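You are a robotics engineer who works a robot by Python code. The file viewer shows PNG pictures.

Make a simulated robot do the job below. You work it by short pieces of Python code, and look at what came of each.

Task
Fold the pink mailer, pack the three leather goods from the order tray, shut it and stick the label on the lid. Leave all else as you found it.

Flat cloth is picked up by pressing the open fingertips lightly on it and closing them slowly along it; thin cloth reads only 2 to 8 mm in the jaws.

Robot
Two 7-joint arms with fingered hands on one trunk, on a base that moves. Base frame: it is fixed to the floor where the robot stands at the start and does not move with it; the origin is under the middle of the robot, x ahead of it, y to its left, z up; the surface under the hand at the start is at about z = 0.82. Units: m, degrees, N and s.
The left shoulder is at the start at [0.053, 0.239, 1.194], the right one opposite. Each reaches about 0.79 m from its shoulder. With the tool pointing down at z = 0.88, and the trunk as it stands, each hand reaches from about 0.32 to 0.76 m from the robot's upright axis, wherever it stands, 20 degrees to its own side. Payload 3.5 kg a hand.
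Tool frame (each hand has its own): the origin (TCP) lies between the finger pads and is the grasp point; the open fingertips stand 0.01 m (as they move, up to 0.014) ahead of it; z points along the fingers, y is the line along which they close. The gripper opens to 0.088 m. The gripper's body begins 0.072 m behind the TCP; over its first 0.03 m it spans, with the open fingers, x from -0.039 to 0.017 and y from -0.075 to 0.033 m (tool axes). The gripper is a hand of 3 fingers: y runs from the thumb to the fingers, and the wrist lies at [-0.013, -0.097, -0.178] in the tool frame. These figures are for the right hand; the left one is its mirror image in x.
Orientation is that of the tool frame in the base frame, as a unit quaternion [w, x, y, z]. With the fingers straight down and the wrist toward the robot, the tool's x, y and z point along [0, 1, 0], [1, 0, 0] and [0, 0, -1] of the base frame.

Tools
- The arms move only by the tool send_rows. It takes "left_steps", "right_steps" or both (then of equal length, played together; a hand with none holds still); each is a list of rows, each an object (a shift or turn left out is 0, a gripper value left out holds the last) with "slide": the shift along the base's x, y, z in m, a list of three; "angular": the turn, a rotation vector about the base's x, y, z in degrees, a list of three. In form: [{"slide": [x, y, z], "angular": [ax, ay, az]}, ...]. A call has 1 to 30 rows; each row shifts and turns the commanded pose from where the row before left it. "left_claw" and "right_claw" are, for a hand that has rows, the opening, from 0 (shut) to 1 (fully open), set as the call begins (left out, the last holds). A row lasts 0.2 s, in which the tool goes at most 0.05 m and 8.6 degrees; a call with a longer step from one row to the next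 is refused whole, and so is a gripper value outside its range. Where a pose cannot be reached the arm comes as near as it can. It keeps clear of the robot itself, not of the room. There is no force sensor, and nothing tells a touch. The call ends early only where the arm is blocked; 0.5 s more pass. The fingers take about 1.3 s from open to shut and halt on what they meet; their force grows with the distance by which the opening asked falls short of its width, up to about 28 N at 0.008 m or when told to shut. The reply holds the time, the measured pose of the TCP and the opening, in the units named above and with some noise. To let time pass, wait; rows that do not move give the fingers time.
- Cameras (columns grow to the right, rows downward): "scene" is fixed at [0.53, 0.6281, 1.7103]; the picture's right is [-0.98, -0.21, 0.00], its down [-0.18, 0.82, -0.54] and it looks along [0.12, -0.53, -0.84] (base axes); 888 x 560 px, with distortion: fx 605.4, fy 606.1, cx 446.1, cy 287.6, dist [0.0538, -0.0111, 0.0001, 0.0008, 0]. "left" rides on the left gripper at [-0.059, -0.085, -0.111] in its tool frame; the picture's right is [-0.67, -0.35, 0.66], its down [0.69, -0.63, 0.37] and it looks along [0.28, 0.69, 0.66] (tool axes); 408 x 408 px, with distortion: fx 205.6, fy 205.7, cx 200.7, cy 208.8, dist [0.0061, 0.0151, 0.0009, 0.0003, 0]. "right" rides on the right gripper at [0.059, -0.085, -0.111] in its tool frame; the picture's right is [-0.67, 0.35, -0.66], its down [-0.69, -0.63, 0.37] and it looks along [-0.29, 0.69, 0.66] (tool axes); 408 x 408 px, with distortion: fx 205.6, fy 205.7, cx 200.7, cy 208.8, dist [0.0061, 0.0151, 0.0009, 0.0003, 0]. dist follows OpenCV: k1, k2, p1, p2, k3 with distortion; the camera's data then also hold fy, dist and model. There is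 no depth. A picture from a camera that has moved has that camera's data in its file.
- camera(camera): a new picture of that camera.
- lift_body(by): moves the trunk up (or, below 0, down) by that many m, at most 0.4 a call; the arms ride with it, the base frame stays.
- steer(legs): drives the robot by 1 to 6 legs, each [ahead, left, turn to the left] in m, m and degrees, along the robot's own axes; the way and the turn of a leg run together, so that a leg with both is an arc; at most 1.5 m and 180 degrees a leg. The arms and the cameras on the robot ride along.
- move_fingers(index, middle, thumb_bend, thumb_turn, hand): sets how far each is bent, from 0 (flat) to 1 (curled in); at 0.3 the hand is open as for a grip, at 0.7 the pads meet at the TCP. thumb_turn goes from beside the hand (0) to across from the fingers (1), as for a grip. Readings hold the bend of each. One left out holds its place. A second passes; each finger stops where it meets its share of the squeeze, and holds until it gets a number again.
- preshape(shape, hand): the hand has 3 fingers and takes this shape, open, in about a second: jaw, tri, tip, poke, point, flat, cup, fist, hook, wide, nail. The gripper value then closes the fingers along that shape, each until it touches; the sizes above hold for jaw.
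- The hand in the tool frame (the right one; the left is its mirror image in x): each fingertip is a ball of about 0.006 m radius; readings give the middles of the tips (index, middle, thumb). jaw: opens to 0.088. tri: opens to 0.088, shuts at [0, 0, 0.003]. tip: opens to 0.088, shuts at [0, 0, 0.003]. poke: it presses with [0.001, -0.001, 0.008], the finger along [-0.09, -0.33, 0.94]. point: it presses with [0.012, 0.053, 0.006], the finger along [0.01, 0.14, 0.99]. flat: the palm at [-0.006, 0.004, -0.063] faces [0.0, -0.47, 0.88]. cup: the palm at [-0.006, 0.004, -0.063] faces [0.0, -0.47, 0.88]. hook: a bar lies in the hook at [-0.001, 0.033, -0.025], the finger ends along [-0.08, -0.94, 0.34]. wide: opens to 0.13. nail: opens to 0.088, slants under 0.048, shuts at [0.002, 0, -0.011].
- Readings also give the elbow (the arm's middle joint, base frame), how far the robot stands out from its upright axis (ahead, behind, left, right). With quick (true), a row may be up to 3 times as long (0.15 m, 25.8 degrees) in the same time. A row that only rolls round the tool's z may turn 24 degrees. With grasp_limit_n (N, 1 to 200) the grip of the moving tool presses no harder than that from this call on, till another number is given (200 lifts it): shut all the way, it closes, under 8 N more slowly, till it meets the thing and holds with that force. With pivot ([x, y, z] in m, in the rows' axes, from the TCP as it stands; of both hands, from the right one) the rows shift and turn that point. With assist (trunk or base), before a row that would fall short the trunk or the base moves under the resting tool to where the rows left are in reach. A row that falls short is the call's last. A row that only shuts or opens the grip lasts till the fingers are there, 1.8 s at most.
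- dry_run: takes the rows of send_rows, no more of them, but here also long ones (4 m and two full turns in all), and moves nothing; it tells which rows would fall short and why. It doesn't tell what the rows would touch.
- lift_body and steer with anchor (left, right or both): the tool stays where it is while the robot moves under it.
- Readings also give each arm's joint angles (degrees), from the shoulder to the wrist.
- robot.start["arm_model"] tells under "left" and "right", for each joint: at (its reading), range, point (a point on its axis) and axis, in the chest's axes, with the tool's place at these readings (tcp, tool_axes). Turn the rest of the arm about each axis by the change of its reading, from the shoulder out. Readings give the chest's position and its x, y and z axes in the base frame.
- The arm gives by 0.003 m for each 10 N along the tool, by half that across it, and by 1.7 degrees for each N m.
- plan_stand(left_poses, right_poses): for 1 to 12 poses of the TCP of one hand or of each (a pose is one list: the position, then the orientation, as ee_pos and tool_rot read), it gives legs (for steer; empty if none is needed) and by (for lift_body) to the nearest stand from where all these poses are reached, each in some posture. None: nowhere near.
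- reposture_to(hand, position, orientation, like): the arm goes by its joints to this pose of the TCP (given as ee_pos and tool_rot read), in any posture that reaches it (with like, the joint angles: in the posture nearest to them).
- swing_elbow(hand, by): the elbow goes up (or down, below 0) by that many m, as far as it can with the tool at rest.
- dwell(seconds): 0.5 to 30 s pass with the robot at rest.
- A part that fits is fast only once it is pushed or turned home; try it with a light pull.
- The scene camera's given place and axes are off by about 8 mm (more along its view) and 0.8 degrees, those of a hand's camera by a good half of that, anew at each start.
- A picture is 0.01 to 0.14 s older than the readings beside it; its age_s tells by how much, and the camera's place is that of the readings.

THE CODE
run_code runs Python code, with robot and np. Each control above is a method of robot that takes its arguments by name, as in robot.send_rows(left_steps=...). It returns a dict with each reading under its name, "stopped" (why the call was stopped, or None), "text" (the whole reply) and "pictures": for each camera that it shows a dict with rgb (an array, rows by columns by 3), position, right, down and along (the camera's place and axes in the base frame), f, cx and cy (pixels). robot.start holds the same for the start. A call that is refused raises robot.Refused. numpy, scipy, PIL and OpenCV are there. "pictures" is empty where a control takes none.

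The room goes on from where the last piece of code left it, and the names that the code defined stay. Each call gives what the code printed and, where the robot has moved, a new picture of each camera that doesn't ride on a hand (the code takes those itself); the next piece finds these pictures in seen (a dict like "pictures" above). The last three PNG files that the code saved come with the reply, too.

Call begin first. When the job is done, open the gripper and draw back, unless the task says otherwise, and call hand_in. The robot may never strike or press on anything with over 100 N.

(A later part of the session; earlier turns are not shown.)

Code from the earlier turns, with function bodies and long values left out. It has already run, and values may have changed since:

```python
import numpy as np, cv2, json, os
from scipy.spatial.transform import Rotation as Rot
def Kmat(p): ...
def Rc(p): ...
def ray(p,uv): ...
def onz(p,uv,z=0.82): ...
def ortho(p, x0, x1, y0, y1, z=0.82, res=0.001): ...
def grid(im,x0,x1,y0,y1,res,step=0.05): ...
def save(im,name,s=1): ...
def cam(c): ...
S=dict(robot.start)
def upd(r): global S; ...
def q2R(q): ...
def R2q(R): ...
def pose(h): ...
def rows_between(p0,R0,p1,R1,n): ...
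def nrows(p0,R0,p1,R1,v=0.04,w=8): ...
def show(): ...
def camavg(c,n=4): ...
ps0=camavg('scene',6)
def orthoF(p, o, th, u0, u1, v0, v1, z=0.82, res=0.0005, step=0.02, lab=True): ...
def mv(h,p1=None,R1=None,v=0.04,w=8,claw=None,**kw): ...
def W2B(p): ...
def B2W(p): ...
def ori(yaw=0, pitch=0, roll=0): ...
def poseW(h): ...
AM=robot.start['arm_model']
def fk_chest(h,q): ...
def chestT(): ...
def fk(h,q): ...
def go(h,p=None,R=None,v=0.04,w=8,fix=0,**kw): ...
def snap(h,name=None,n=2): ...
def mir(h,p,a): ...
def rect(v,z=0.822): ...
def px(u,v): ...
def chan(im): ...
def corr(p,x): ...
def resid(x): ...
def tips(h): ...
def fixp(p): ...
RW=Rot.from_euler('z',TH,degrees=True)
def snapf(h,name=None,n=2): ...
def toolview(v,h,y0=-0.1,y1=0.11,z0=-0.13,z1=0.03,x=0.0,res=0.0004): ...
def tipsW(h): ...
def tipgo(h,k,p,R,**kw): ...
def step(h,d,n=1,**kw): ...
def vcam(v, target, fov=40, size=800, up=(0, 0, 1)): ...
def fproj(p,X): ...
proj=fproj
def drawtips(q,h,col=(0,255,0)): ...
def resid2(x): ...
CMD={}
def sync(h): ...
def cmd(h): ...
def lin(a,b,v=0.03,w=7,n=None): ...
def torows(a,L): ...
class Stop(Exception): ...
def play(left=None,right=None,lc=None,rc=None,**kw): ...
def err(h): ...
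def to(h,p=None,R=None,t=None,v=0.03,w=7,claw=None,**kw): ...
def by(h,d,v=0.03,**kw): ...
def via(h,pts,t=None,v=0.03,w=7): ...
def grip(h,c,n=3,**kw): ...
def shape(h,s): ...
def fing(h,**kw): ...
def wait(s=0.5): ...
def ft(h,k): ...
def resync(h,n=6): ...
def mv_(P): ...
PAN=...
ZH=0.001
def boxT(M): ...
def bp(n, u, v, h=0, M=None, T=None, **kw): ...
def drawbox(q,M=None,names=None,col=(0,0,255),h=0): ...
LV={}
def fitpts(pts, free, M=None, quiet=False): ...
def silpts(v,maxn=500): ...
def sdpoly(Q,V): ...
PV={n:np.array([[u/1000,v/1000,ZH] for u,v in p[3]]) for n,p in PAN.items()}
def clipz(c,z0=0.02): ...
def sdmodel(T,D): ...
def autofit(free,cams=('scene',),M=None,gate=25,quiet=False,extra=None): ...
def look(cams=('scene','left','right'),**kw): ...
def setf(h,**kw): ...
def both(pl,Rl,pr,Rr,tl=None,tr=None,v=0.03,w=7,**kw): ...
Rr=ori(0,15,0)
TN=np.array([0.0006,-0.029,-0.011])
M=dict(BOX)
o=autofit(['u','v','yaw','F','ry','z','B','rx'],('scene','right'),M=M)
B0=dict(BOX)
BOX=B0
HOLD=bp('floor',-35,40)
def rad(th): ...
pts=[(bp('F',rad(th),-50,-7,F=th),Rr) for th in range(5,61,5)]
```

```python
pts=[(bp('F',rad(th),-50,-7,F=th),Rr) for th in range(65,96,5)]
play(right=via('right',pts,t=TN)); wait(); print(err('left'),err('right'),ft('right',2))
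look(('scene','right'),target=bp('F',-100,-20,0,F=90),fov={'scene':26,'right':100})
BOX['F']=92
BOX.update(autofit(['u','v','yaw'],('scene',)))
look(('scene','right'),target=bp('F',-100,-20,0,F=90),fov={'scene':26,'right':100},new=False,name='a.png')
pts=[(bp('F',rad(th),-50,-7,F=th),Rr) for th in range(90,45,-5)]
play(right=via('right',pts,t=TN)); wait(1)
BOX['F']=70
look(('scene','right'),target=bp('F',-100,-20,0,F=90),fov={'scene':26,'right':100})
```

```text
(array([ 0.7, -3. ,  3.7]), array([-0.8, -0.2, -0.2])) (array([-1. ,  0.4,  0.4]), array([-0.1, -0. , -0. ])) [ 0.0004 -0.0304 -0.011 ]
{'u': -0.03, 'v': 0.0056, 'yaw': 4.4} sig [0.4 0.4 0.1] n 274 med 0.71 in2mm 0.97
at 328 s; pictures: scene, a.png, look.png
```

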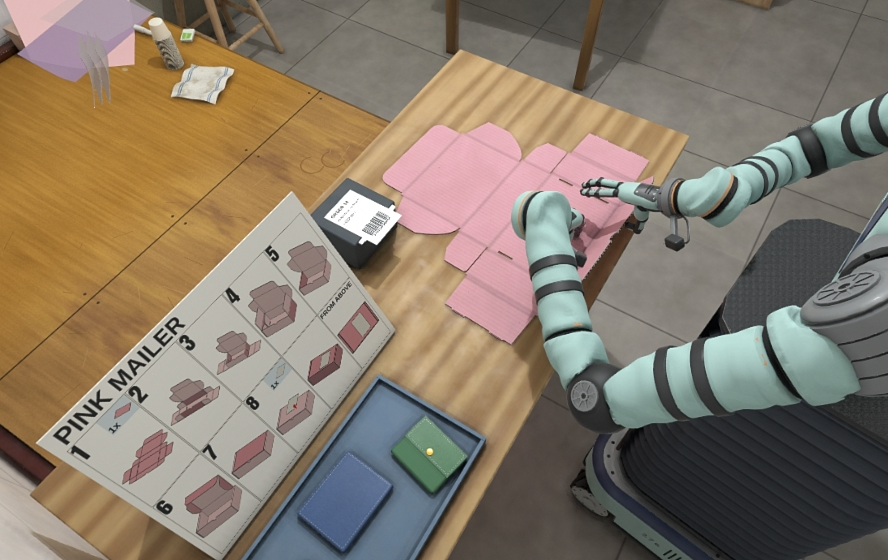

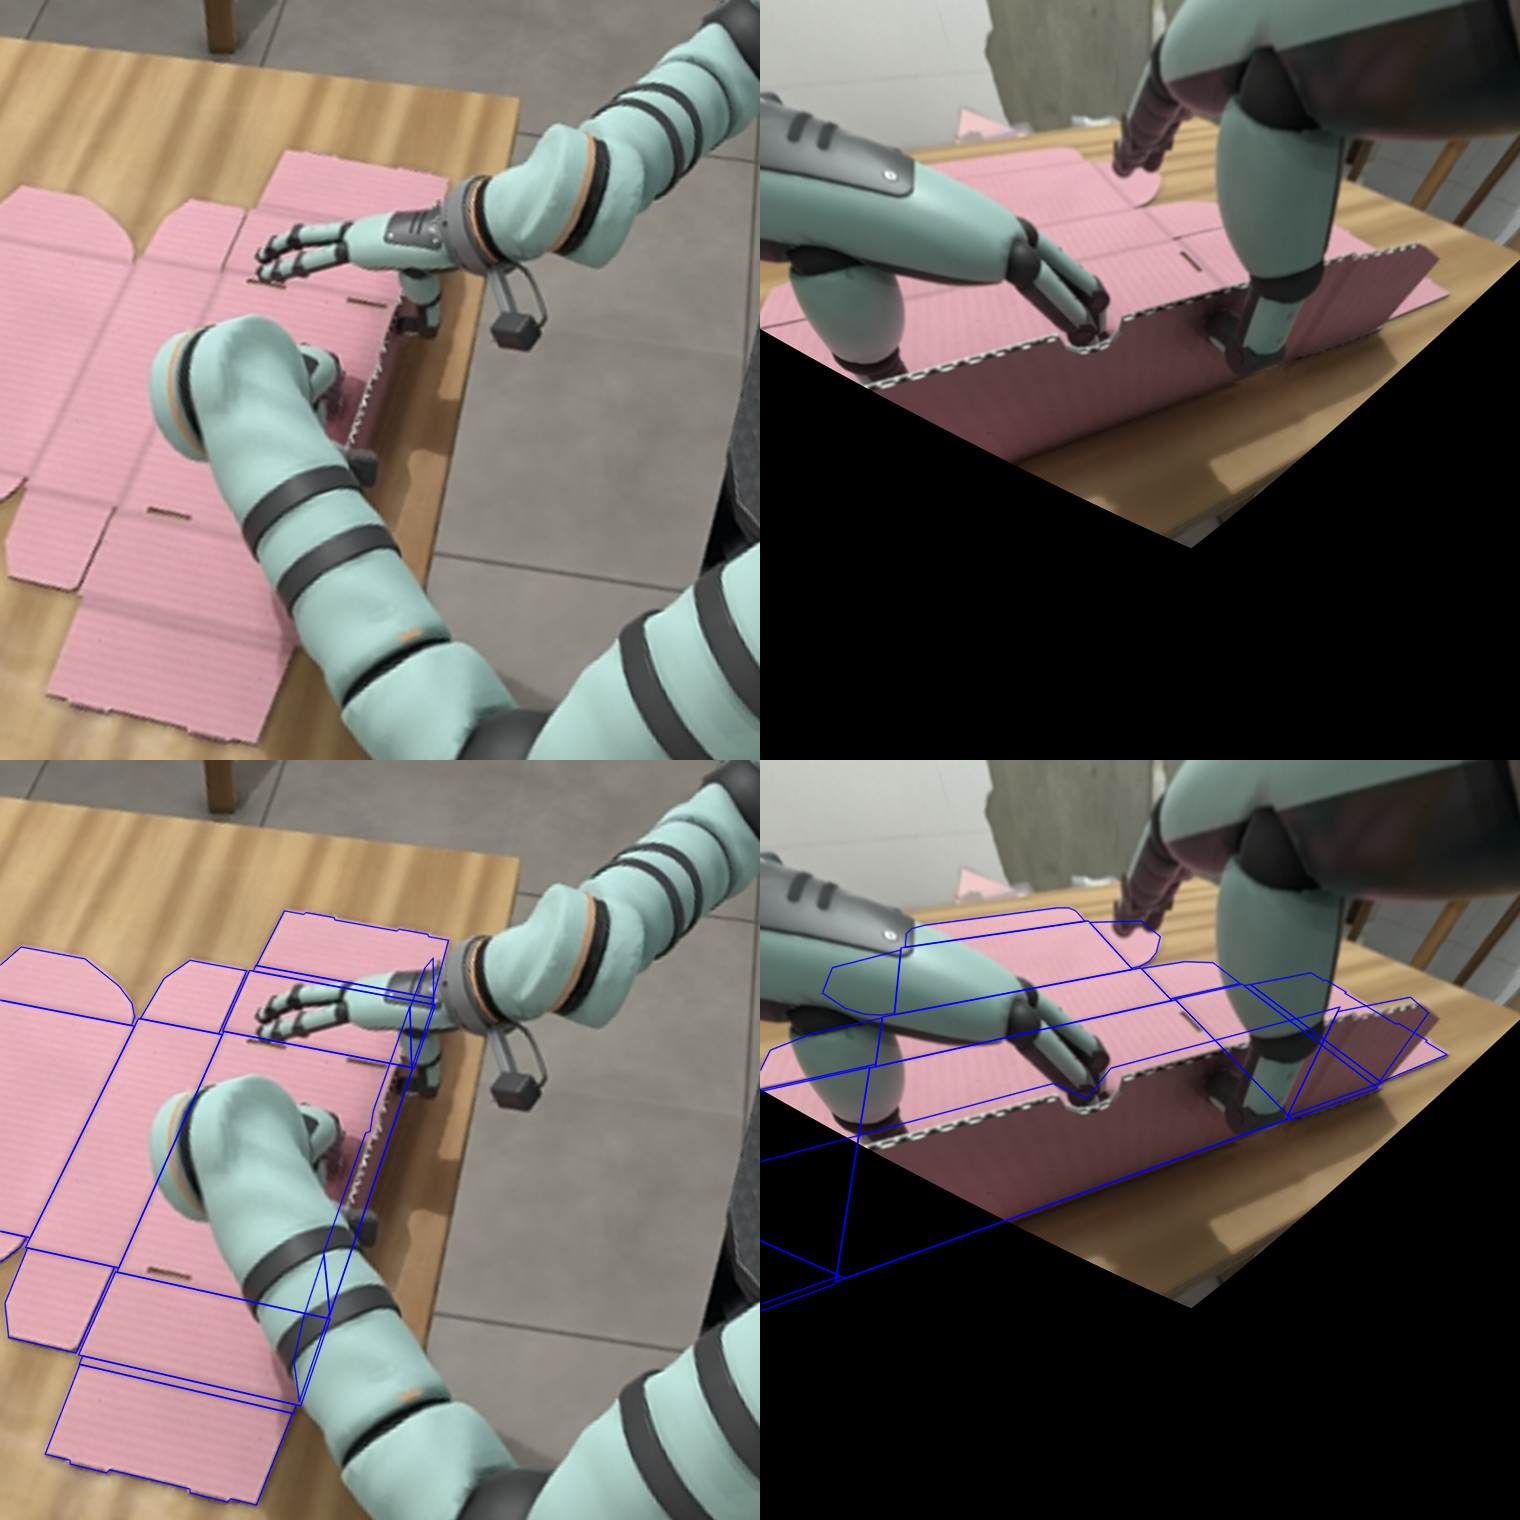

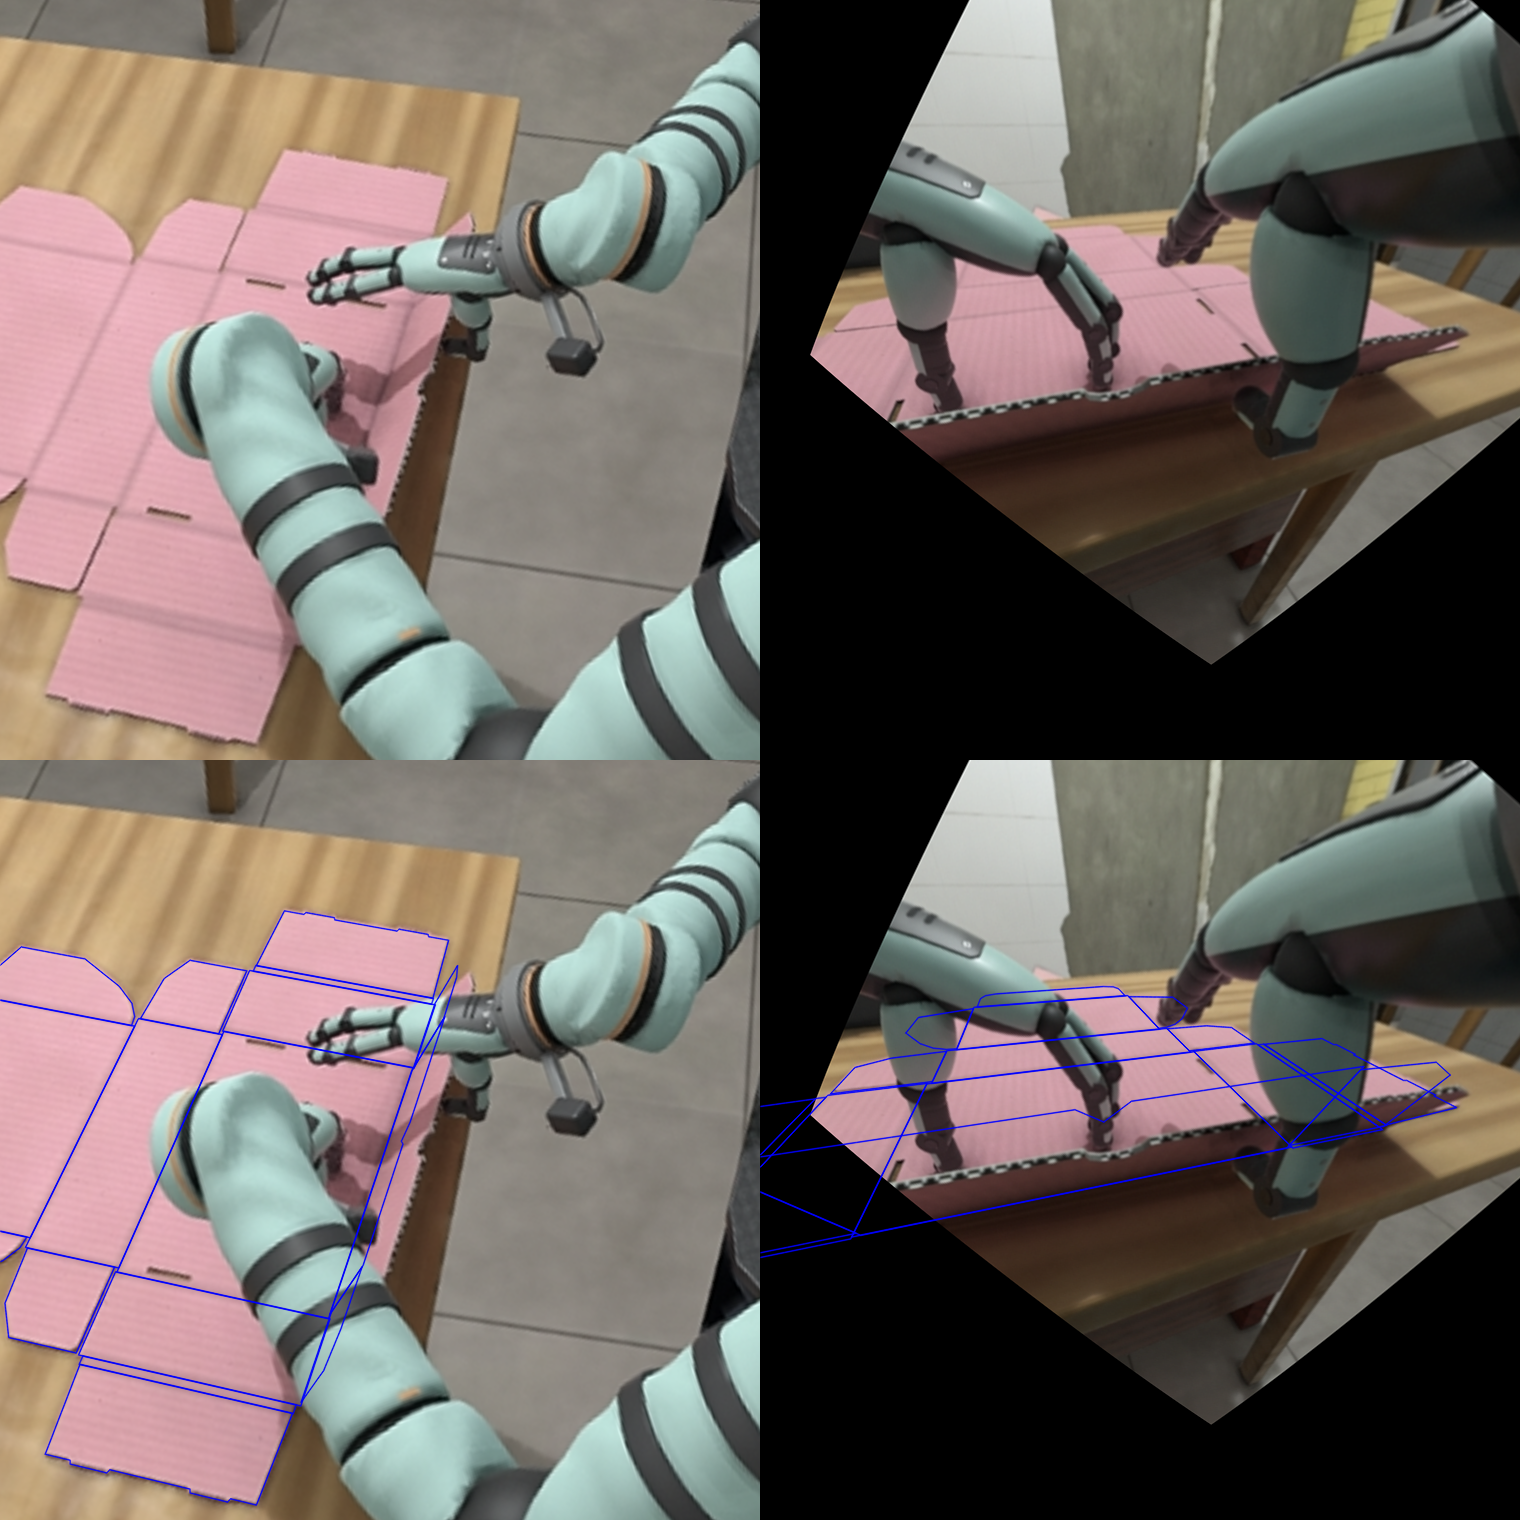

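```python
col_src=r'''
JR={h:np.array(AM[h]['range']) for h in AM}
_AX={h:np.array(AM[h]['axis'])/np.linalg.norm(AM[h]['axis'],axis=1,keepdims=True) for h in AM}
def _rot(a,t):
    K=np.array([[0,-a[2],a[1]],[a[2],0,-a[0]],[-a[1],a[0],0]]); return np.eye(3)+np.sin(t)*K+(1-np.cos(t))*K@K
def fkW(h,q,ch=None):
    m=AM[h]; c,Rch=ch or chestT(); R=(RW.inv()*Rch).as_matrix(); t=B2W(c); pts=[]; axs=[]
    for i in range(7):
        a=_AX[h][i]; p=np.array(m['point'][i]); pts.append(R@p+t); axs.append(R@a)
        Ri=_rot(a,np.radians(q[i]-m['at'][i])); t=t+R@(p-Ri@p); R=R@Ri
    return R@np.array(m['tcp'])+t,R@np.array(m['tool_axes']).T,np.array(pts),np.array(axs)
def ik(h,p,R,q0=None,it=60,ch=None,marg=3):
    q=np.array(S[h+'_joint angles'] if q0 is None else q0,float); Rm=R.as_matrix(); ch=ch or chestT()
    for k in range(it):
        pp,RR,pts,axs=fkW(h,q,ch); e=np.r_[p-pp,0.2*Rot.from_matrix(Rm@RR.T).as_rotvec()]
        if np.linalg.norm(e)<3e-4: break
        J=np.vstack([np.cross(axs,pp-pts).T,0.2*axs.T])
        free=np.ones(7)
        for _ in range(2):
            Jf=J*free; dq=np.degrees(Jf.T@np.linalg.solve(Jf@Jf.T+1e-4*np.eye(6),e))
            free*=~(((q<=JR[h][:,0]+marg)&(dq<0))|((q>=JR[h][:,1]-marg)&(dq>0)))
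        q=np.clip(q+dq*min(1,12/np.abs(dq).max()),JR[h][:,0]+marg,JR[h][:,1]-marg)
    return q,np.linalg.norm(e)
def handcaps(h,tp=None):
    tp=np.array(S[h+'_fingertips'] if tp is None else tp,float).copy(); s=np.array([1 if h=='right' else -1,1,1]); tp=tp*s; C=[]
    for nm,k,t in(('index',np.array([0.008,0.024,-0.065]),tp[0]),('middle',np.array([-0.010,0.028,-0.065]),tp[1])):
        d=t-k; L=np.linalg.norm(d); e=d/L; n=np.array([0,e[2],-e[1]]); L2=0.034 if L>0.05 else 0.026
        a=np.clip((0.04**2-L2**2+L*L)/(2*L),-0.04,0.04); j=k+e*a+n*np.sqrt(0.04**2-a*a)
        C+=[(nm+'1',k,j,0.007),(nm+'2',j,t,0.006)]
        if L<=0.05: 
            m=(j+t)/2; o=m-k; m=m+o/np.linalg.norm(o)*0.011; C+=[(nm+'3',j,m,0.006),(nm+'3',m,t,0.006)]
    b=np.array([0.002,-0.036,-0.085]); t=tp[2]; d=t-b; L=np.linalg.norm(d); e=d/L
    n=np.array([0,-1.0,0.3]); n-=e*(n@e); n/=np.linalg.norm(n)+1e-9; off=np.sqrt(max(0.094**2-L*L,0))/2*0.8
    j1=b+e*L*0.5+n*off*0.6; j2=b+e*L*0.85+n*off*0.8
    C+=[('thumb0',b,j1,0.012),('thumb1',j1,j2,0.007),('thumb2',j2,t,0.006)]
    for x in(0.005,-0.009): C+=[('palm',np.array([x,0.018,-0.069]),np.array([x,-0.04,-0.103]),0.014)]
    C+=[('flange',np.array([-0.013,-0.058,-0.130]),np.array([-0.013,-0.07,-0.145]),0.034),('wrist',np.array([-0.013,-0.08,-0.16]),np.array([-0.013,-0.097,-0.178]),0.042),
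        ('cam',np.array([0.061,-0.09,-0.117]),np.array([0.03,-0.07,-0.13]),0.018)]
    return [(n,a*s,b*s,r) for n,a,b,r in C]
def spheres(h,p,R,tp=None,q=None):
    N=[];P=[];Rr=[]
    caps=[(n,R.apply(a)+p,R.apply(b)+p,r) for n,a,b,r in handcaps(h,tp)]
    if q is not None:
        _,_,pts,axs=fkW(h,q); caps+=[('fore',pts[5],pts[3],0.042),('upper',pts[3],pts[1],0.052),('wr2',pts[5],pts[6],0.042)]
    for n,a,b,r in caps:
        k=int(np.linalg.norm(b-a)/(r*0.7))+2
        P+=list(a+(b-a)*np.linspace(0,1,k)[:,None]); N+=[n]*k; Rr+=[r]*k
    return np.array(N),np.array(P),np.array(Rr)
def clear(sp,M=None,lim=0.008,other=None):
    N,P,Rr=sp; T=boxT(M or BOX); out={}
    def add(name,d):
        for n in set(N[d<lim]): out[(str(n),name)]=round(float(d[N==n].min())*1000,1)
    for n in PAN:
        R,t=T[n]; L=(P-t)@R; sd=np.maximum(sdpoly(L[:,:2],PV[n][:,:2]),0)
        add(n,np.hypot(sd,L[:,2]-ZH)-Rr-0.001)
    Rt=Rot.from_euler('z',-7.6,degrees=True)
    sd=np.maximum(sdpoly(P[:,:2],TABLE),0); add('table',np.hypot(sd,np.maximum(np.maximum(P[:,2],-0.03-P[:,2]),0))-Rr)
    sd=np.maximum(sdpoly(P[:,:2],PRN),0); add('printer',np.hypot(sd,np.maximum(P[:,2]-0.075,0))-Rr-0.005)
    if other is not None:
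        D=np.linalg.norm(P[:,None]-other[1][None],axis=2)-Rr[:,None]-other[2][None]; add('otherarm',D.min(1)-0.005)
    return out
TABLE=np.array([[-0.108,-0.367],[0.44,-0.287],[0.275,0.86],[-0.275,0.78]]); PRN=np.array([[0.2,0.192],[0.32,0.207],[0.305,0.325],[0.183,0.31]])
def cursph(h): return spheres(h,*poseW(h),None,S[h+'_joint angles'])
'''
exec(col_src)
# check the model against the scene picture
v=snapf('scene'); q=vcam(v,[-0.1,0.05,0.1],50,1100)
for h in('left','right'):
    N,P,Rr_=cursph(h)
    for p_,r_ in zip(P,Rr_):
        B=W2B(p_); u=proj(q,B)[0]; d=(B-q['position'])@q['along']; cv2.circle(q['rgb'],tuple(u.round().astype(int).tolist()),int(q['f']*r_/d),(255,0,0),1)
save(q['rgb'],'a.png')
BOX['F']=57
print(clear(cursph('left')),clear(cursph('right')))
print(B2W(S['chest position']))
```

```text
{('middle2', 'floor'): 1.1, ('thumb2', 'floor'): -0.4, ('index2', 'floor'): 0.2, ('middle2', 'table'): 3.1, ('thumb2', 'table'): 1.6, ('index2', 'table'): 2.2} {('thumb2', 'F'): 6.8}
[-0.5189 -0.0508  0.3731]
at 328 s; pictures: a.png
```

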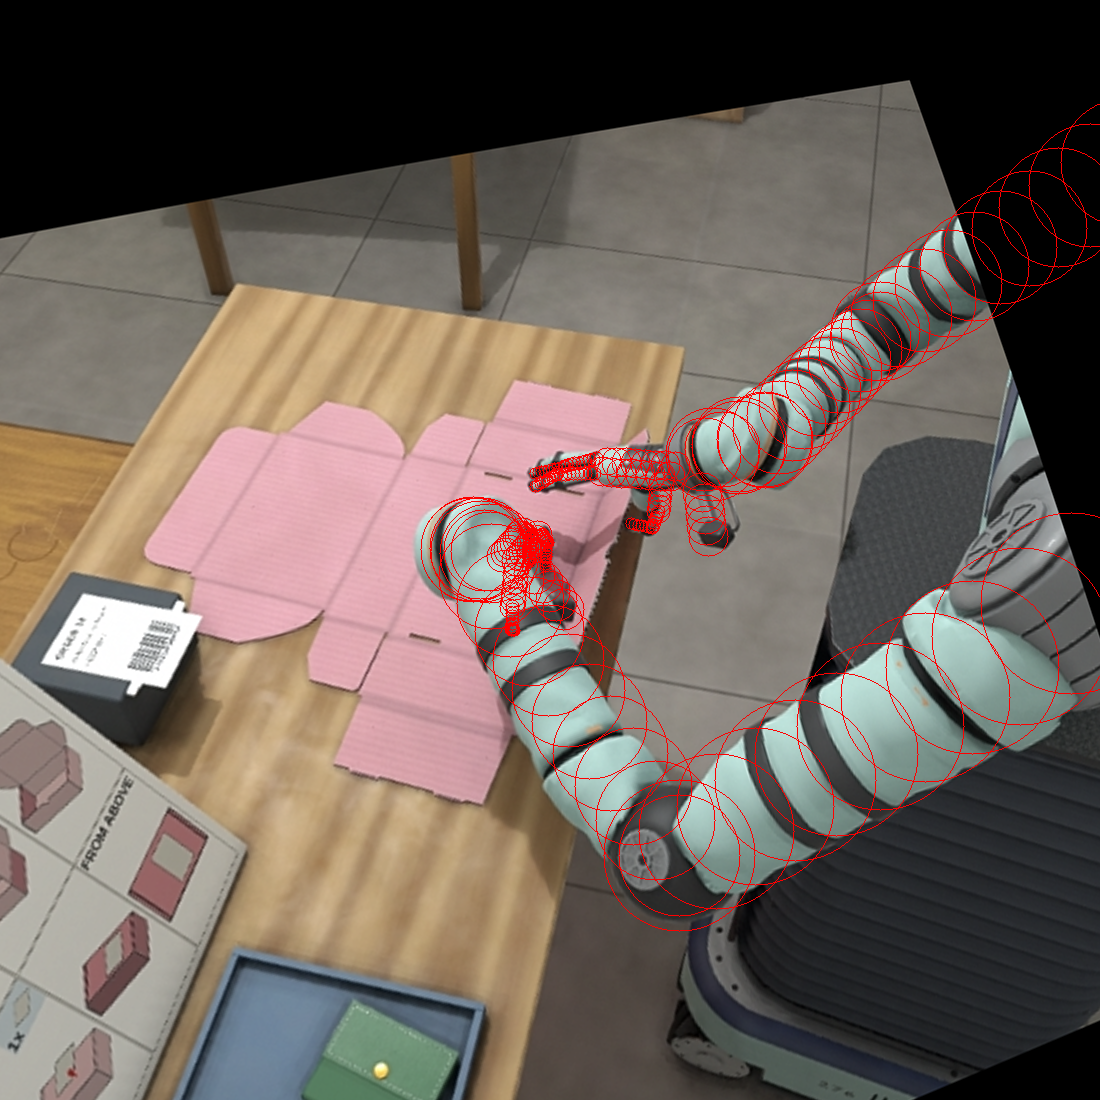

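```python
col_src=col_src.replace("[('fore',pts[5],pts[3],0.042),","[('fore',pts[5],pts[4],0.039),('fore',pts[4],pts[3],0.046),")
exec(col_src)
def Mlift(phi,F=65,M=None):
    M0=dict(M or BOX); M1=dict(M0); M1.update(ry=phi,B=phi,F=F)
    d=bp('floor',74,0,M=M0)-bp('floor',74,0,M=M1); M1.update(u=M0['u']+d[0],v=M0['v']+d[1],z=d[2]); return M1
tpL=[[-0.0066,0.0584,-0.0021],[0.0085,0.0679,-0.0009],[-0.0345,0.047,-0.0392]]
tpJ=[[-0.005,0.012,0.004],[0.009,0.012,0.0035],[0,-0.013,0.003]]
for nm,tp,t,a,vv in [('pads',tpL,np.mean(tpL[:2],0),(-88,0,0),70),('pads',tpL,np.mean(tpL[:2],0),(-88,0,-10),70),('jaw',tpJ,np.array(tpJ[0]),(-88,15,0),70),('jaw',tpJ,np.array(tpJ[0]),(-88,15,-12),70)]:
    R=ori(*a); P=bp('B',102,vv,7); p=P-R.apply(t); q,e=ik('left',p,R)
    print(nm,a,q.round(),round(e,4),fkW('left',q)[2][3])
    for phi in(0,45,55,62): print('  ',phi,{k:v for k,v in clear(spheres('left',p,R,tp,q),Mlift(phi),0.012).items() if k[1] not in('B','table')})
spL=spheres('left',p,R,tp,q)
q=None
for phi in(0,20,40,55,62):
    M=Mlift(phi); R=ori(4,15-phi*0.5,0); p=bp('F',-132,-45,-7,M=M)-R.apply(TN); q,e=ik('right',p,R,q)
    print(phi,p,q.round(),round(e,4),clear(spheres('right',p,R,None,q),M,0.012,spL))
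```

```text
pads (-88, 0, 0) [ 59.  26. -27.  37. 109. -95. -57.] 0.0001 [-0.2095  0.2626  0.2366]
   0 {}
   45 {}
   55 {}
   62 {('thumb2', 'floor'): 8.0}
pads (-88, 0, -10) [  67.   22.  -27.   19.  112. -102.  -57.] 0.0122 [-0.1881  0.2299  0.2662]
   0 {}
   45 {}
   55 {}
   62 {}
jaw (-88, 15, 0) [ 67.  18. -20.  11. 118. -94. -76.] 0.0004 [-0.1862  0.2122  0.2656]
   0 {('thumb2', 'BL'): 3.6, ('thumb1', 'BL'): 2.6}
   45 {('thumb2', 'BL'): 3.6, ('thumb1', 'BL'): 2.6}
   55 {('fore', 'FL'): 11.7, ('thumb2', 'BL'): 3.6, ('thumb1', 'BL'): 2.6}
   62 {('fore', 'FL'): 5.9, ('thumb2', 'BL'): 3.6, ('thumb1', 'BL'): 2.6, ('cam', 'sL'): 9.6, ('cam', 'IL'): 6.9}
jaw (-88, 15, -12) [ 64.  21. -28.  22. 126. -97. -59.] 0.0235 [-0.1957  0.2297  0.2492]
   0 {('thumb2', 'BL'): 2.7, ('thumb1', 'BL'): 1.7}
   45 {('thumb2', 'BL'): 2.7, ('thumb1', 'BL'): 1.7}
   55 {('thumb2', 'BL'): 2.7, ('thumb1', 'BL'): 1.7}
   62 {('fore', 'FL'): 9.4, ('thumb2', 'BL'): 2.7, ('thumb1', 'BL'): 1.7}
0 [-0.1003 -0.0458  0.0475] [  36.   19.  -61.  115.   24. -112.  105.] 0.0 {('thumb2', 'F'): -0.3}
20 [-0.0736 -0.0437  0.1004] [  41.   12.  -45.  113.   45. -125.   99.] 0.0 {('thumb2', 'F'): -0.2}
40 [-0.0297 -0.0403  0.1405] [  50.    6.  -32.   99.   61. -135.   95.] 0.0 {('thumb2', 'F'): -0.1}
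55 [ 0.0114 -0.0371  0.1589] [  60.    4.  -26.   83.   67. -134.   90.] 0.0 {('thumb2', 'F'): -0.0}
62 [ 0.032  -0.0355  0.1636] [  66.    4.  -24.   73.   68. -131.   86.] 0.0 {('thumb2', 'F'): 0.0}
at 328 s; pictures: none, as the robot has not moved
```

```python
# same trunk corners seen at the start pose and now
sc=fixp(ps0)
def rel(P,x,y,th): return Rot.from_euler('z',-th,degrees=True).apply(P-np.array([x,y,0]))
for z in(0.6,0.7,0.8,0.9,1.0):
    a=rel(onz(sc,[[760,214],[779,201],[763,318]],z),0,0.0035,0); b=rel(onz(sc,[[783,222],[806,217],[722,290]],z),0.0324,0.0754,-27.9)
    print(z,a[:,:2].round(3).tolist(),b[:,:2].round(3).tolist())
print(rel(onz(sc,[[622,400],[610,500],[640,365]],0.15),0,0.0035,0))
save(LV['sceneraw']['rgb'][150:560,560:888],'a.png',3)
```

```text
0.6 [[0.015, -0.429], [-0.03, -0.478], [0.026, -0.14]] [[0.169, -0.461], [0.135, -0.507], [0.19, -0.201]]
0.7 [[0.061, -0.336], [0.02, -0.38], [0.071, -0.073]] [[0.17, -0.356], [0.14, -0.398], [0.19, -0.119]]
0.8 [[0.108, -0.242], [0.071, -0.283], [0.116, -0.005]] [[0.172, -0.251], [0.144, -0.289], [0.19, -0.037]]
0.9 [[0.154, -0.149], [0.121, -0.185], [0.162, 0.062]] [[0.174, -0.146], [0.149, -0.18], [0.189, 0.044]]
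1.0 [[0.2, -0.056], [0.171, -0.088], [0.207, 0.13]] [[0.176, -0.041], [0.154, -0.071], [0.189, 0.126]]
[[ 0.2083 -0.0995  0.15  ]
 [ 0.2245  0.1736  0.15  ]
 [ 0.1643 -0.2161  0.15  ]]
at 328 s; pictures: a.png
```

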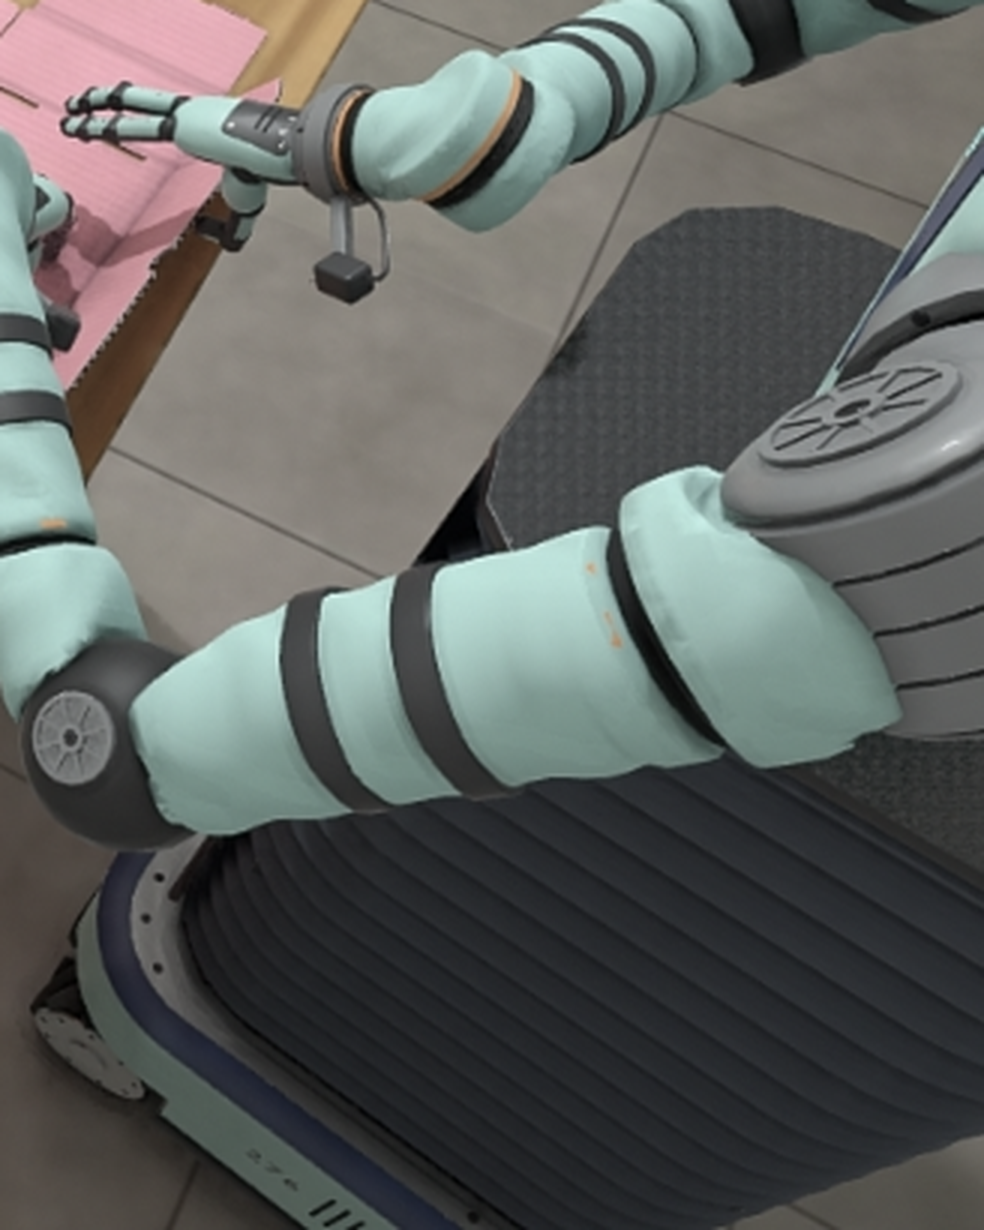

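```python
by('right',[-0.03,0,0.0]); by('right',[0,-0.03,0.08]); to('right',[-0.08,-0.22,0.16],ori(20,0,0))
by('left',[0.01,0,0.09]); to('left',[-0.06,0.14,0.16],ori(-40,0,0))
r=upd(robot.steer(legs=[[0.08,0.03,0]])); wait(1); print(r['stopped'],S['robot x, y, heading'],B2W(S['chest position']))
for h in('left','right'): sync(h); resync(h)
look(); BOX.update(autofit(['u','v','yaw'],('scene',))); look(new=False)
```

```text
None [0.1198, 0.063, -28.0] [-0.437  -0.0195  0.3732]
left offset [-0.4796  0.2896 -1.3333] [0.6374 0.8445 0.411 ] [-0.0739 -0.0605  0.    ]
right offset [-0.3602 -1.2576  0.95  ] [0.346  0.6407 0.3403] [ 0.1208 -0.0047  0.029 ]
{'u': -0.0296, 'v': 0.005, 'yaw': 4.5} sig [0.2 0.4 0.1] n 513 med 0.74 in2mm 0.97
at 351 s; pictures: scene, look.png
```

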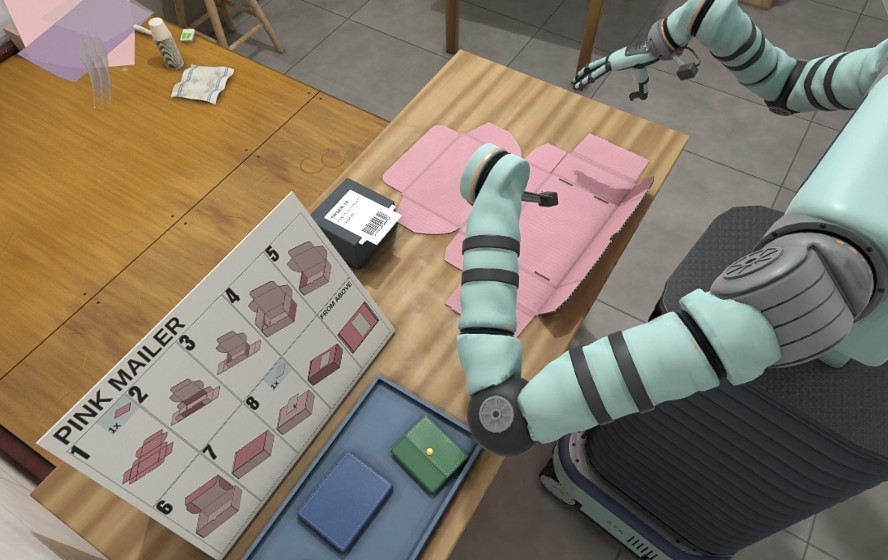

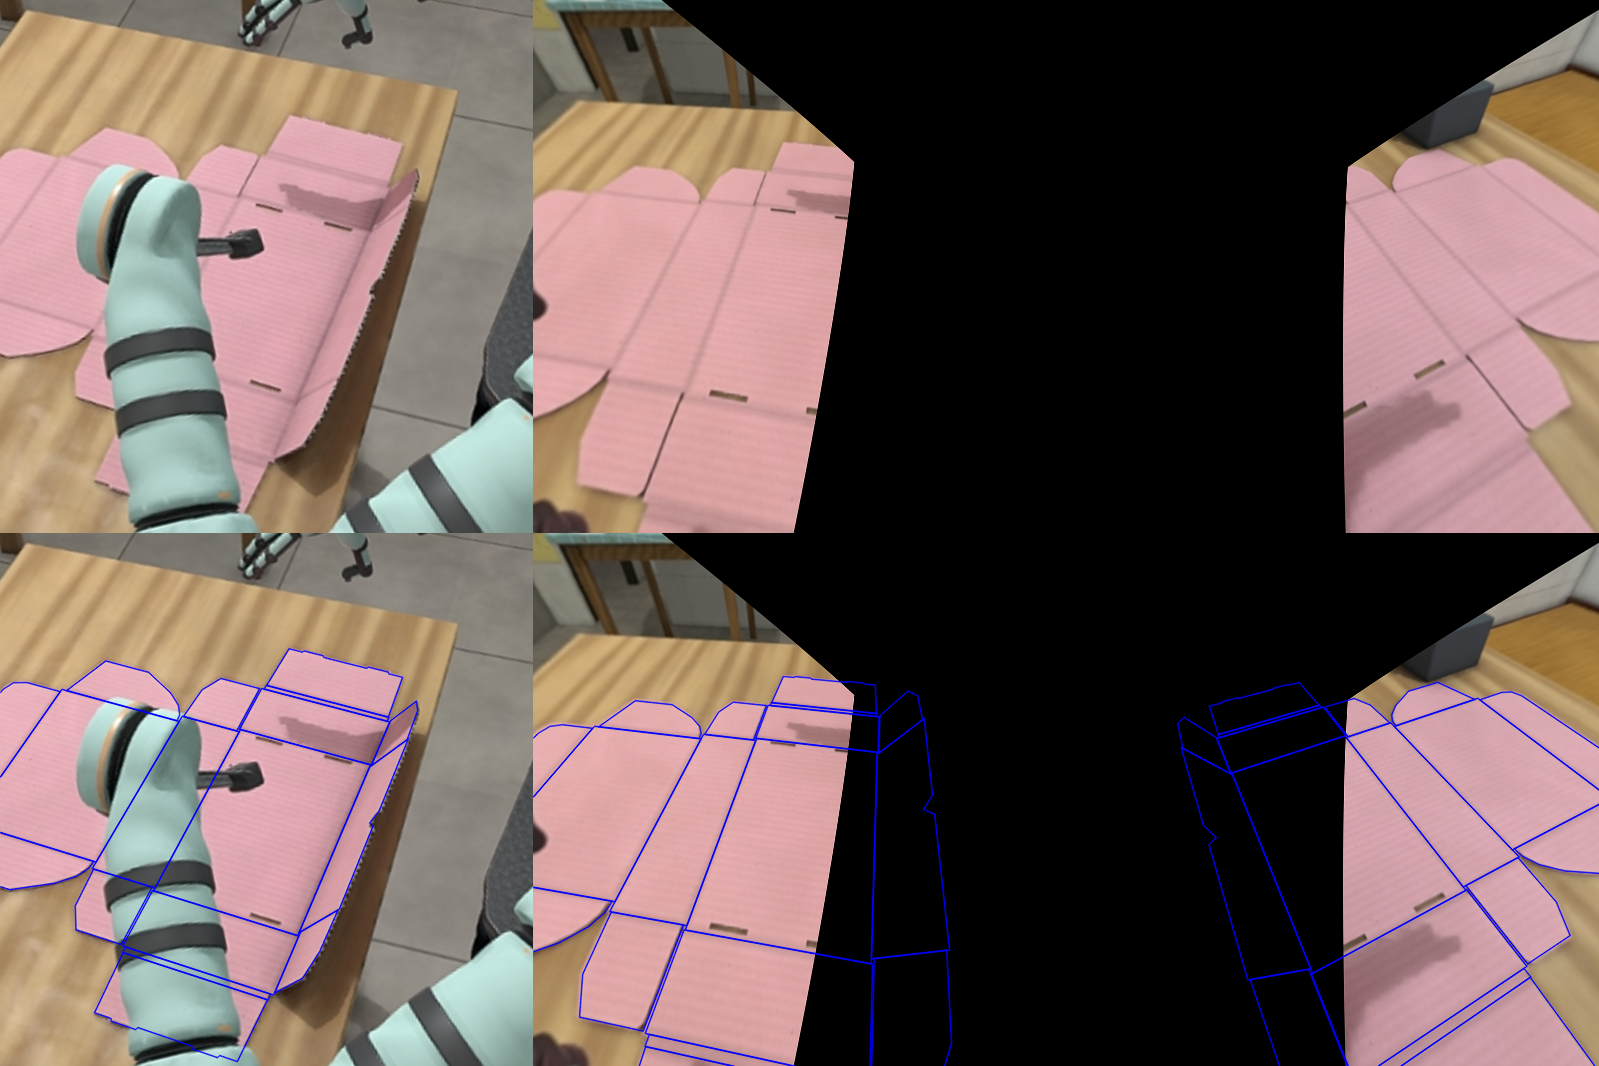

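```python
shape('left','flat'); print(setf('left',index=0.22,middle=0.18))
TP=(ft('left',0)+ft('left',1))/2
Rl=ori(-84,0,0); PH=bp('B',101,35,7)
to('left',PH+[0,0,0.10],Rl,t=TP); to('left',PH+[0,0,0.012],t=TP); wait(); print(err('left'),tipsW('left'))
to('left',PH+[0,0,-0.008],t=TP,v=0.005); wait(); print(err('left'),tipsW('left'),S['left_elbow'],S['left_joint angles'])
spL=cursph('left'); q=None
def Rpush(phi): return ori(35-phi*0.4,15-phi*0.4,0)
for phi in(0,20,40,55,62):
    M=Mlift(phi); R=Rpush(phi); p=bp('F',-132,-30,-7,M=M)-R.apply(TN); q,e=ik('right',p,R,q)
    print(phi,p,q.round(),round(e,4),clear(spheres('right',p,R,None,q),M,0.012,spL),clear(spL,M))
P=bp('F',-132,-30,-7)
to('right',[-0.08,-0.20,0.13],Rpush(0),t=TN)
to('right',P+[-0.03,0,0.08],t=TN); to('right',P+[-0.03,0,0],t=TN,v=0.02); to('right',P+[-0.004,0,0],t=TN,v=0.01); wait()
print(err('right'),S['right_joint angles'])
look(('scene','right'),fov={'scene':30,'right':100})
```

```text
([0.22, 0.18, 0.34, 0.09], [[-0.0057, 0.0593, -0.0016], [0.0092, 0.0666, -0.0013], [-0.0346, 0.047, -0.0394]])
(array([-0.5, -0.6, -1. ]), array([-0.1, -0. ,  0. ])) [[0.0601 0.0501 0.0192]
 [0.0757 0.0444 0.0189]
 [0.0301 0.0593 0.057 ]]
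(array([ 0.2, -2.6,  5.7]), array([-2. , -0.5, -0.1])) [[0.0605 0.0526 0.0061]
 [0.0758 0.0427 0.0076]
 [0.0303 0.0587 0.0451]] [0.5081, 0.2616, 0.9939] [41.1, 31.7, -31.5, 78.8, 101.3, -85.4, -32.5]
0 [-0.1062 -0.0159  0.0475] [ 12.  21. -49. 131.  21. -85.  52.] 0.0 {('thumb2', 'F'): -0.9} {('middle2', 'B'): -0.4, ('index2', 'B'): -1.9, ('middle2', 'table'): 1.6, ('index2', 'table'): 0.1}
20 [-0.077  -0.0178  0.1014] [  18.    5.  -39.  131.   36. -117.   59.] 0.0 {('thumb2', 'F'): -0.7} {('middle2', 'B'): -0.4, ('index2', 'B'): -1.9, ('middle2', 'table'): 1.6, ('index2', 'table'): 0.1}
40 [-0.0308 -0.0185  0.1425] [  28.  -11.  -25.  121.   44. -140.   65.] 0.0001 {('thumb2', 'F'): -0.4} {('middle2', 'B'): -0.4, ('index2', 'B'): -1.9, ('middle2', 'table'): 1.6, ('index2', 'table'): 0.1}
55 [ 0.0116 -0.0184  0.1615] [  39.  -18.  -13.  108.   44. -148.   68.] 0.0 {('thumb2', 'F'): -0.1} {('middle2', 'B'): -0.4, ('index2', 'B'): -1.9, ('middle2', 'table'): 1.6, ('index2', 'table'): 0.1}
62 [ 0.0329 -0.0181  0.1664] [  44.  -19.   -8.  102.   44. -149.   70.] 0.0 {('thumb2', 'F'): -0.0} {('thumb2', 'floor'): 4.8, ('middle2', 'B'): -0.4, ('index2', 'B'): -1.9, ('cam', 'SL'): 0.6, ('cam', 'sL'): 0.2, ('fore', 'IL'): 4.5, ('cam', 'IL'): 0.3, ('middle2', 'table'): 1.6, ('index2', 'table'): 0.1}
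(array([  70.3, -132.8,    2.8]), array([ 0.1,  0.1, -0.1])) [-1.1, 13.0, -11.3, 129.8, 49.4, -82.3, 10.0]
at 364 s; pictures: scene, look.png
```

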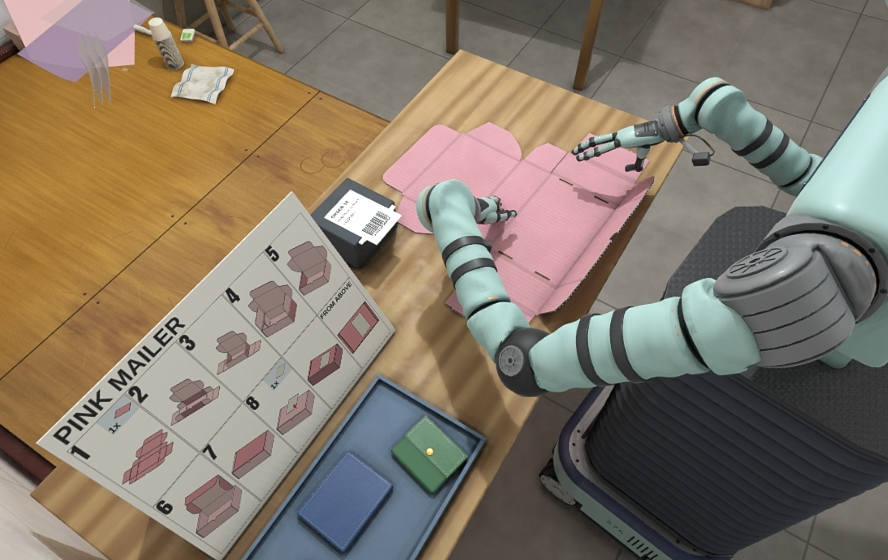

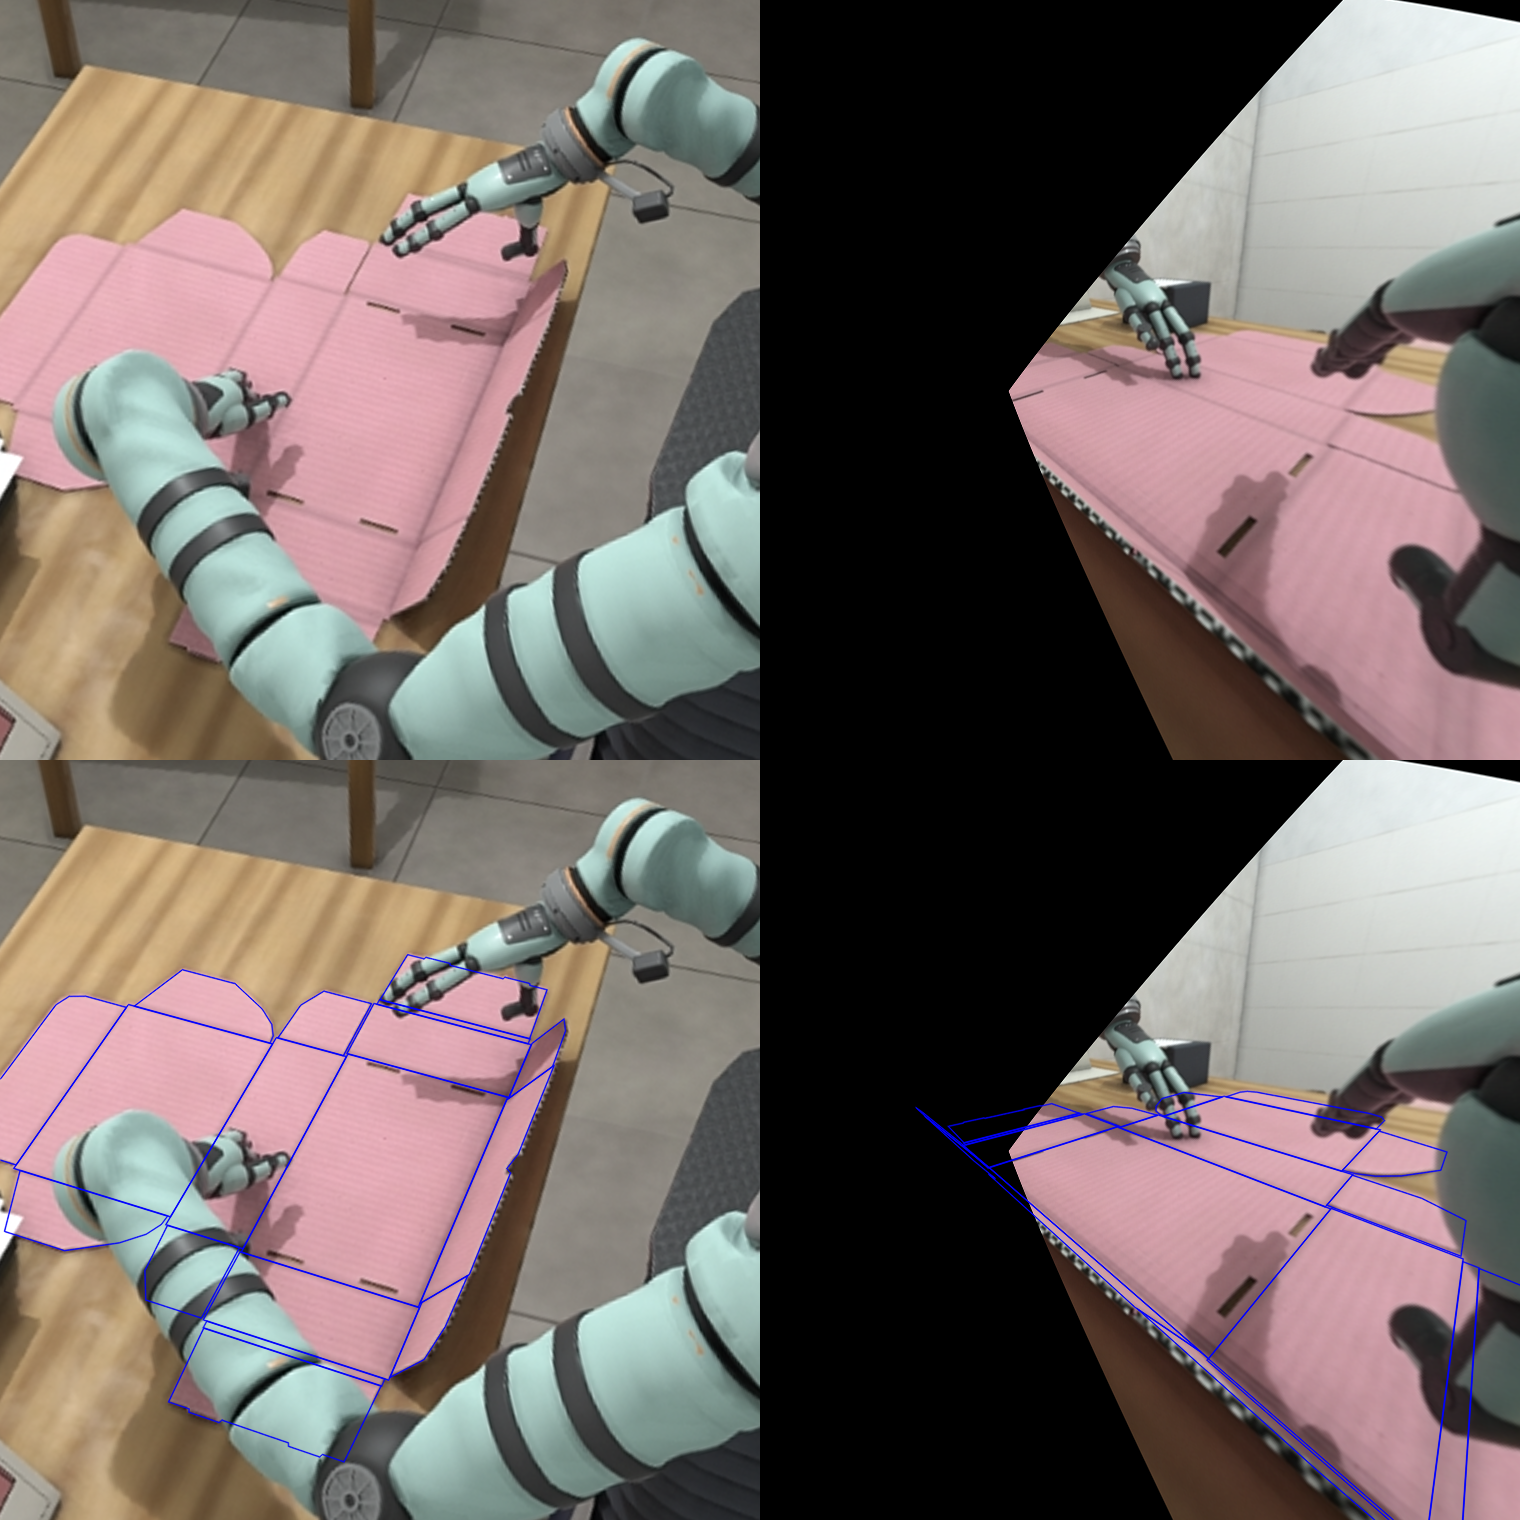

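```python
print(S['text'][:1500])
sync('right'); print(CMD['right'][0],B2W(S['right_elbow']))
P=bp('F',-132,-30,-7)
L=via('right',[(CMD['right'][0]+Rpush(0).apply(TN)+[0,0,0.07],Rpush(0)),(P+[-0.03,0,0.07],Rpush(0)),(P+[-0.03,0,0],Rpush(0))],t=TN)
d=robot.dry_run(right_steps=torows(CMD['right'],L)); print({k:v for k,v in d.items() if k!='pictures'})
```

```text
time: 364.3
left_ee_pos: [0.6204, -0.0648, 0.8241]
left_tool_rot: [0.017, 0.981, -0.194, 0.0]
left_gripper_width: 0.0326
left_shape: fingers
left_bend: [0.25, 0.17, 0.34, 0.11]
left_fingertips: [[-0.0065, 0.0563, -0.0008], [0.009, 0.0673, 0.0005], [-0.0346, 0.047, -0.0394]]
left_joint angles: [41.1, 31.7, -31.4, 78.8, 101.0, -85.3, -32.4]
left_elbow: [0.5064, 0.2643, 0.9942]
right_ee_pos: [0.4037, -0.2405, 0.8655]
right_tool_rot: [0.086, 0.661, 0.739, 0.098]
right_gripper_width: 0.0848
right_shape: fingers
right_bend: [0.1, 0.1, 0.38, 1.0]
right_fingertips: [[0.0083, 0.0708, -0.0103], [-0.0098, 0.0771, -0.0063], [-0.0007, -0.0288, -0.0116]]
right_joint angles: [-1.1, 13.0, -11.3, 129.8, 49.4, -82.3, 10.0]
right_elbow: [0.0105, -0.2231, 0.8919]
trunk travel left (down, up): [-0.269, 0.186]
robot x, y, heading: [0.1198, 0.063, -28.0]
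stands out: [0.559, 0.248, 0.436, 0.362]
chest position: [0.1191, 0.0614, 1.194]
chest axes: [[0.8804, -0.465, -0.093], [0.467, 0.8843, -0.0002], [0.0823, -0.0433, 0.9957]]
[-0.0465 -0.1492  0.0455] [-0.4003 -0.3216  0.0719]
{'stopped': None, 'text': 'every row is in reach\nright fingertips at the last pose, as now bent (base frame): [[0.449, -0.062, 0.891], [0.457, -0.079, 0.888], [0.353, -0.081, 0.866]]', 'every row is in reach': '', 'right fingertips at the last pose, as now bent (base frame)': [[0.449, -0.062, 0.891], [0.457, -0.079, 0.888], [0.353, -0.081, 0.866]]}
at 364 s; pictures: scene
```

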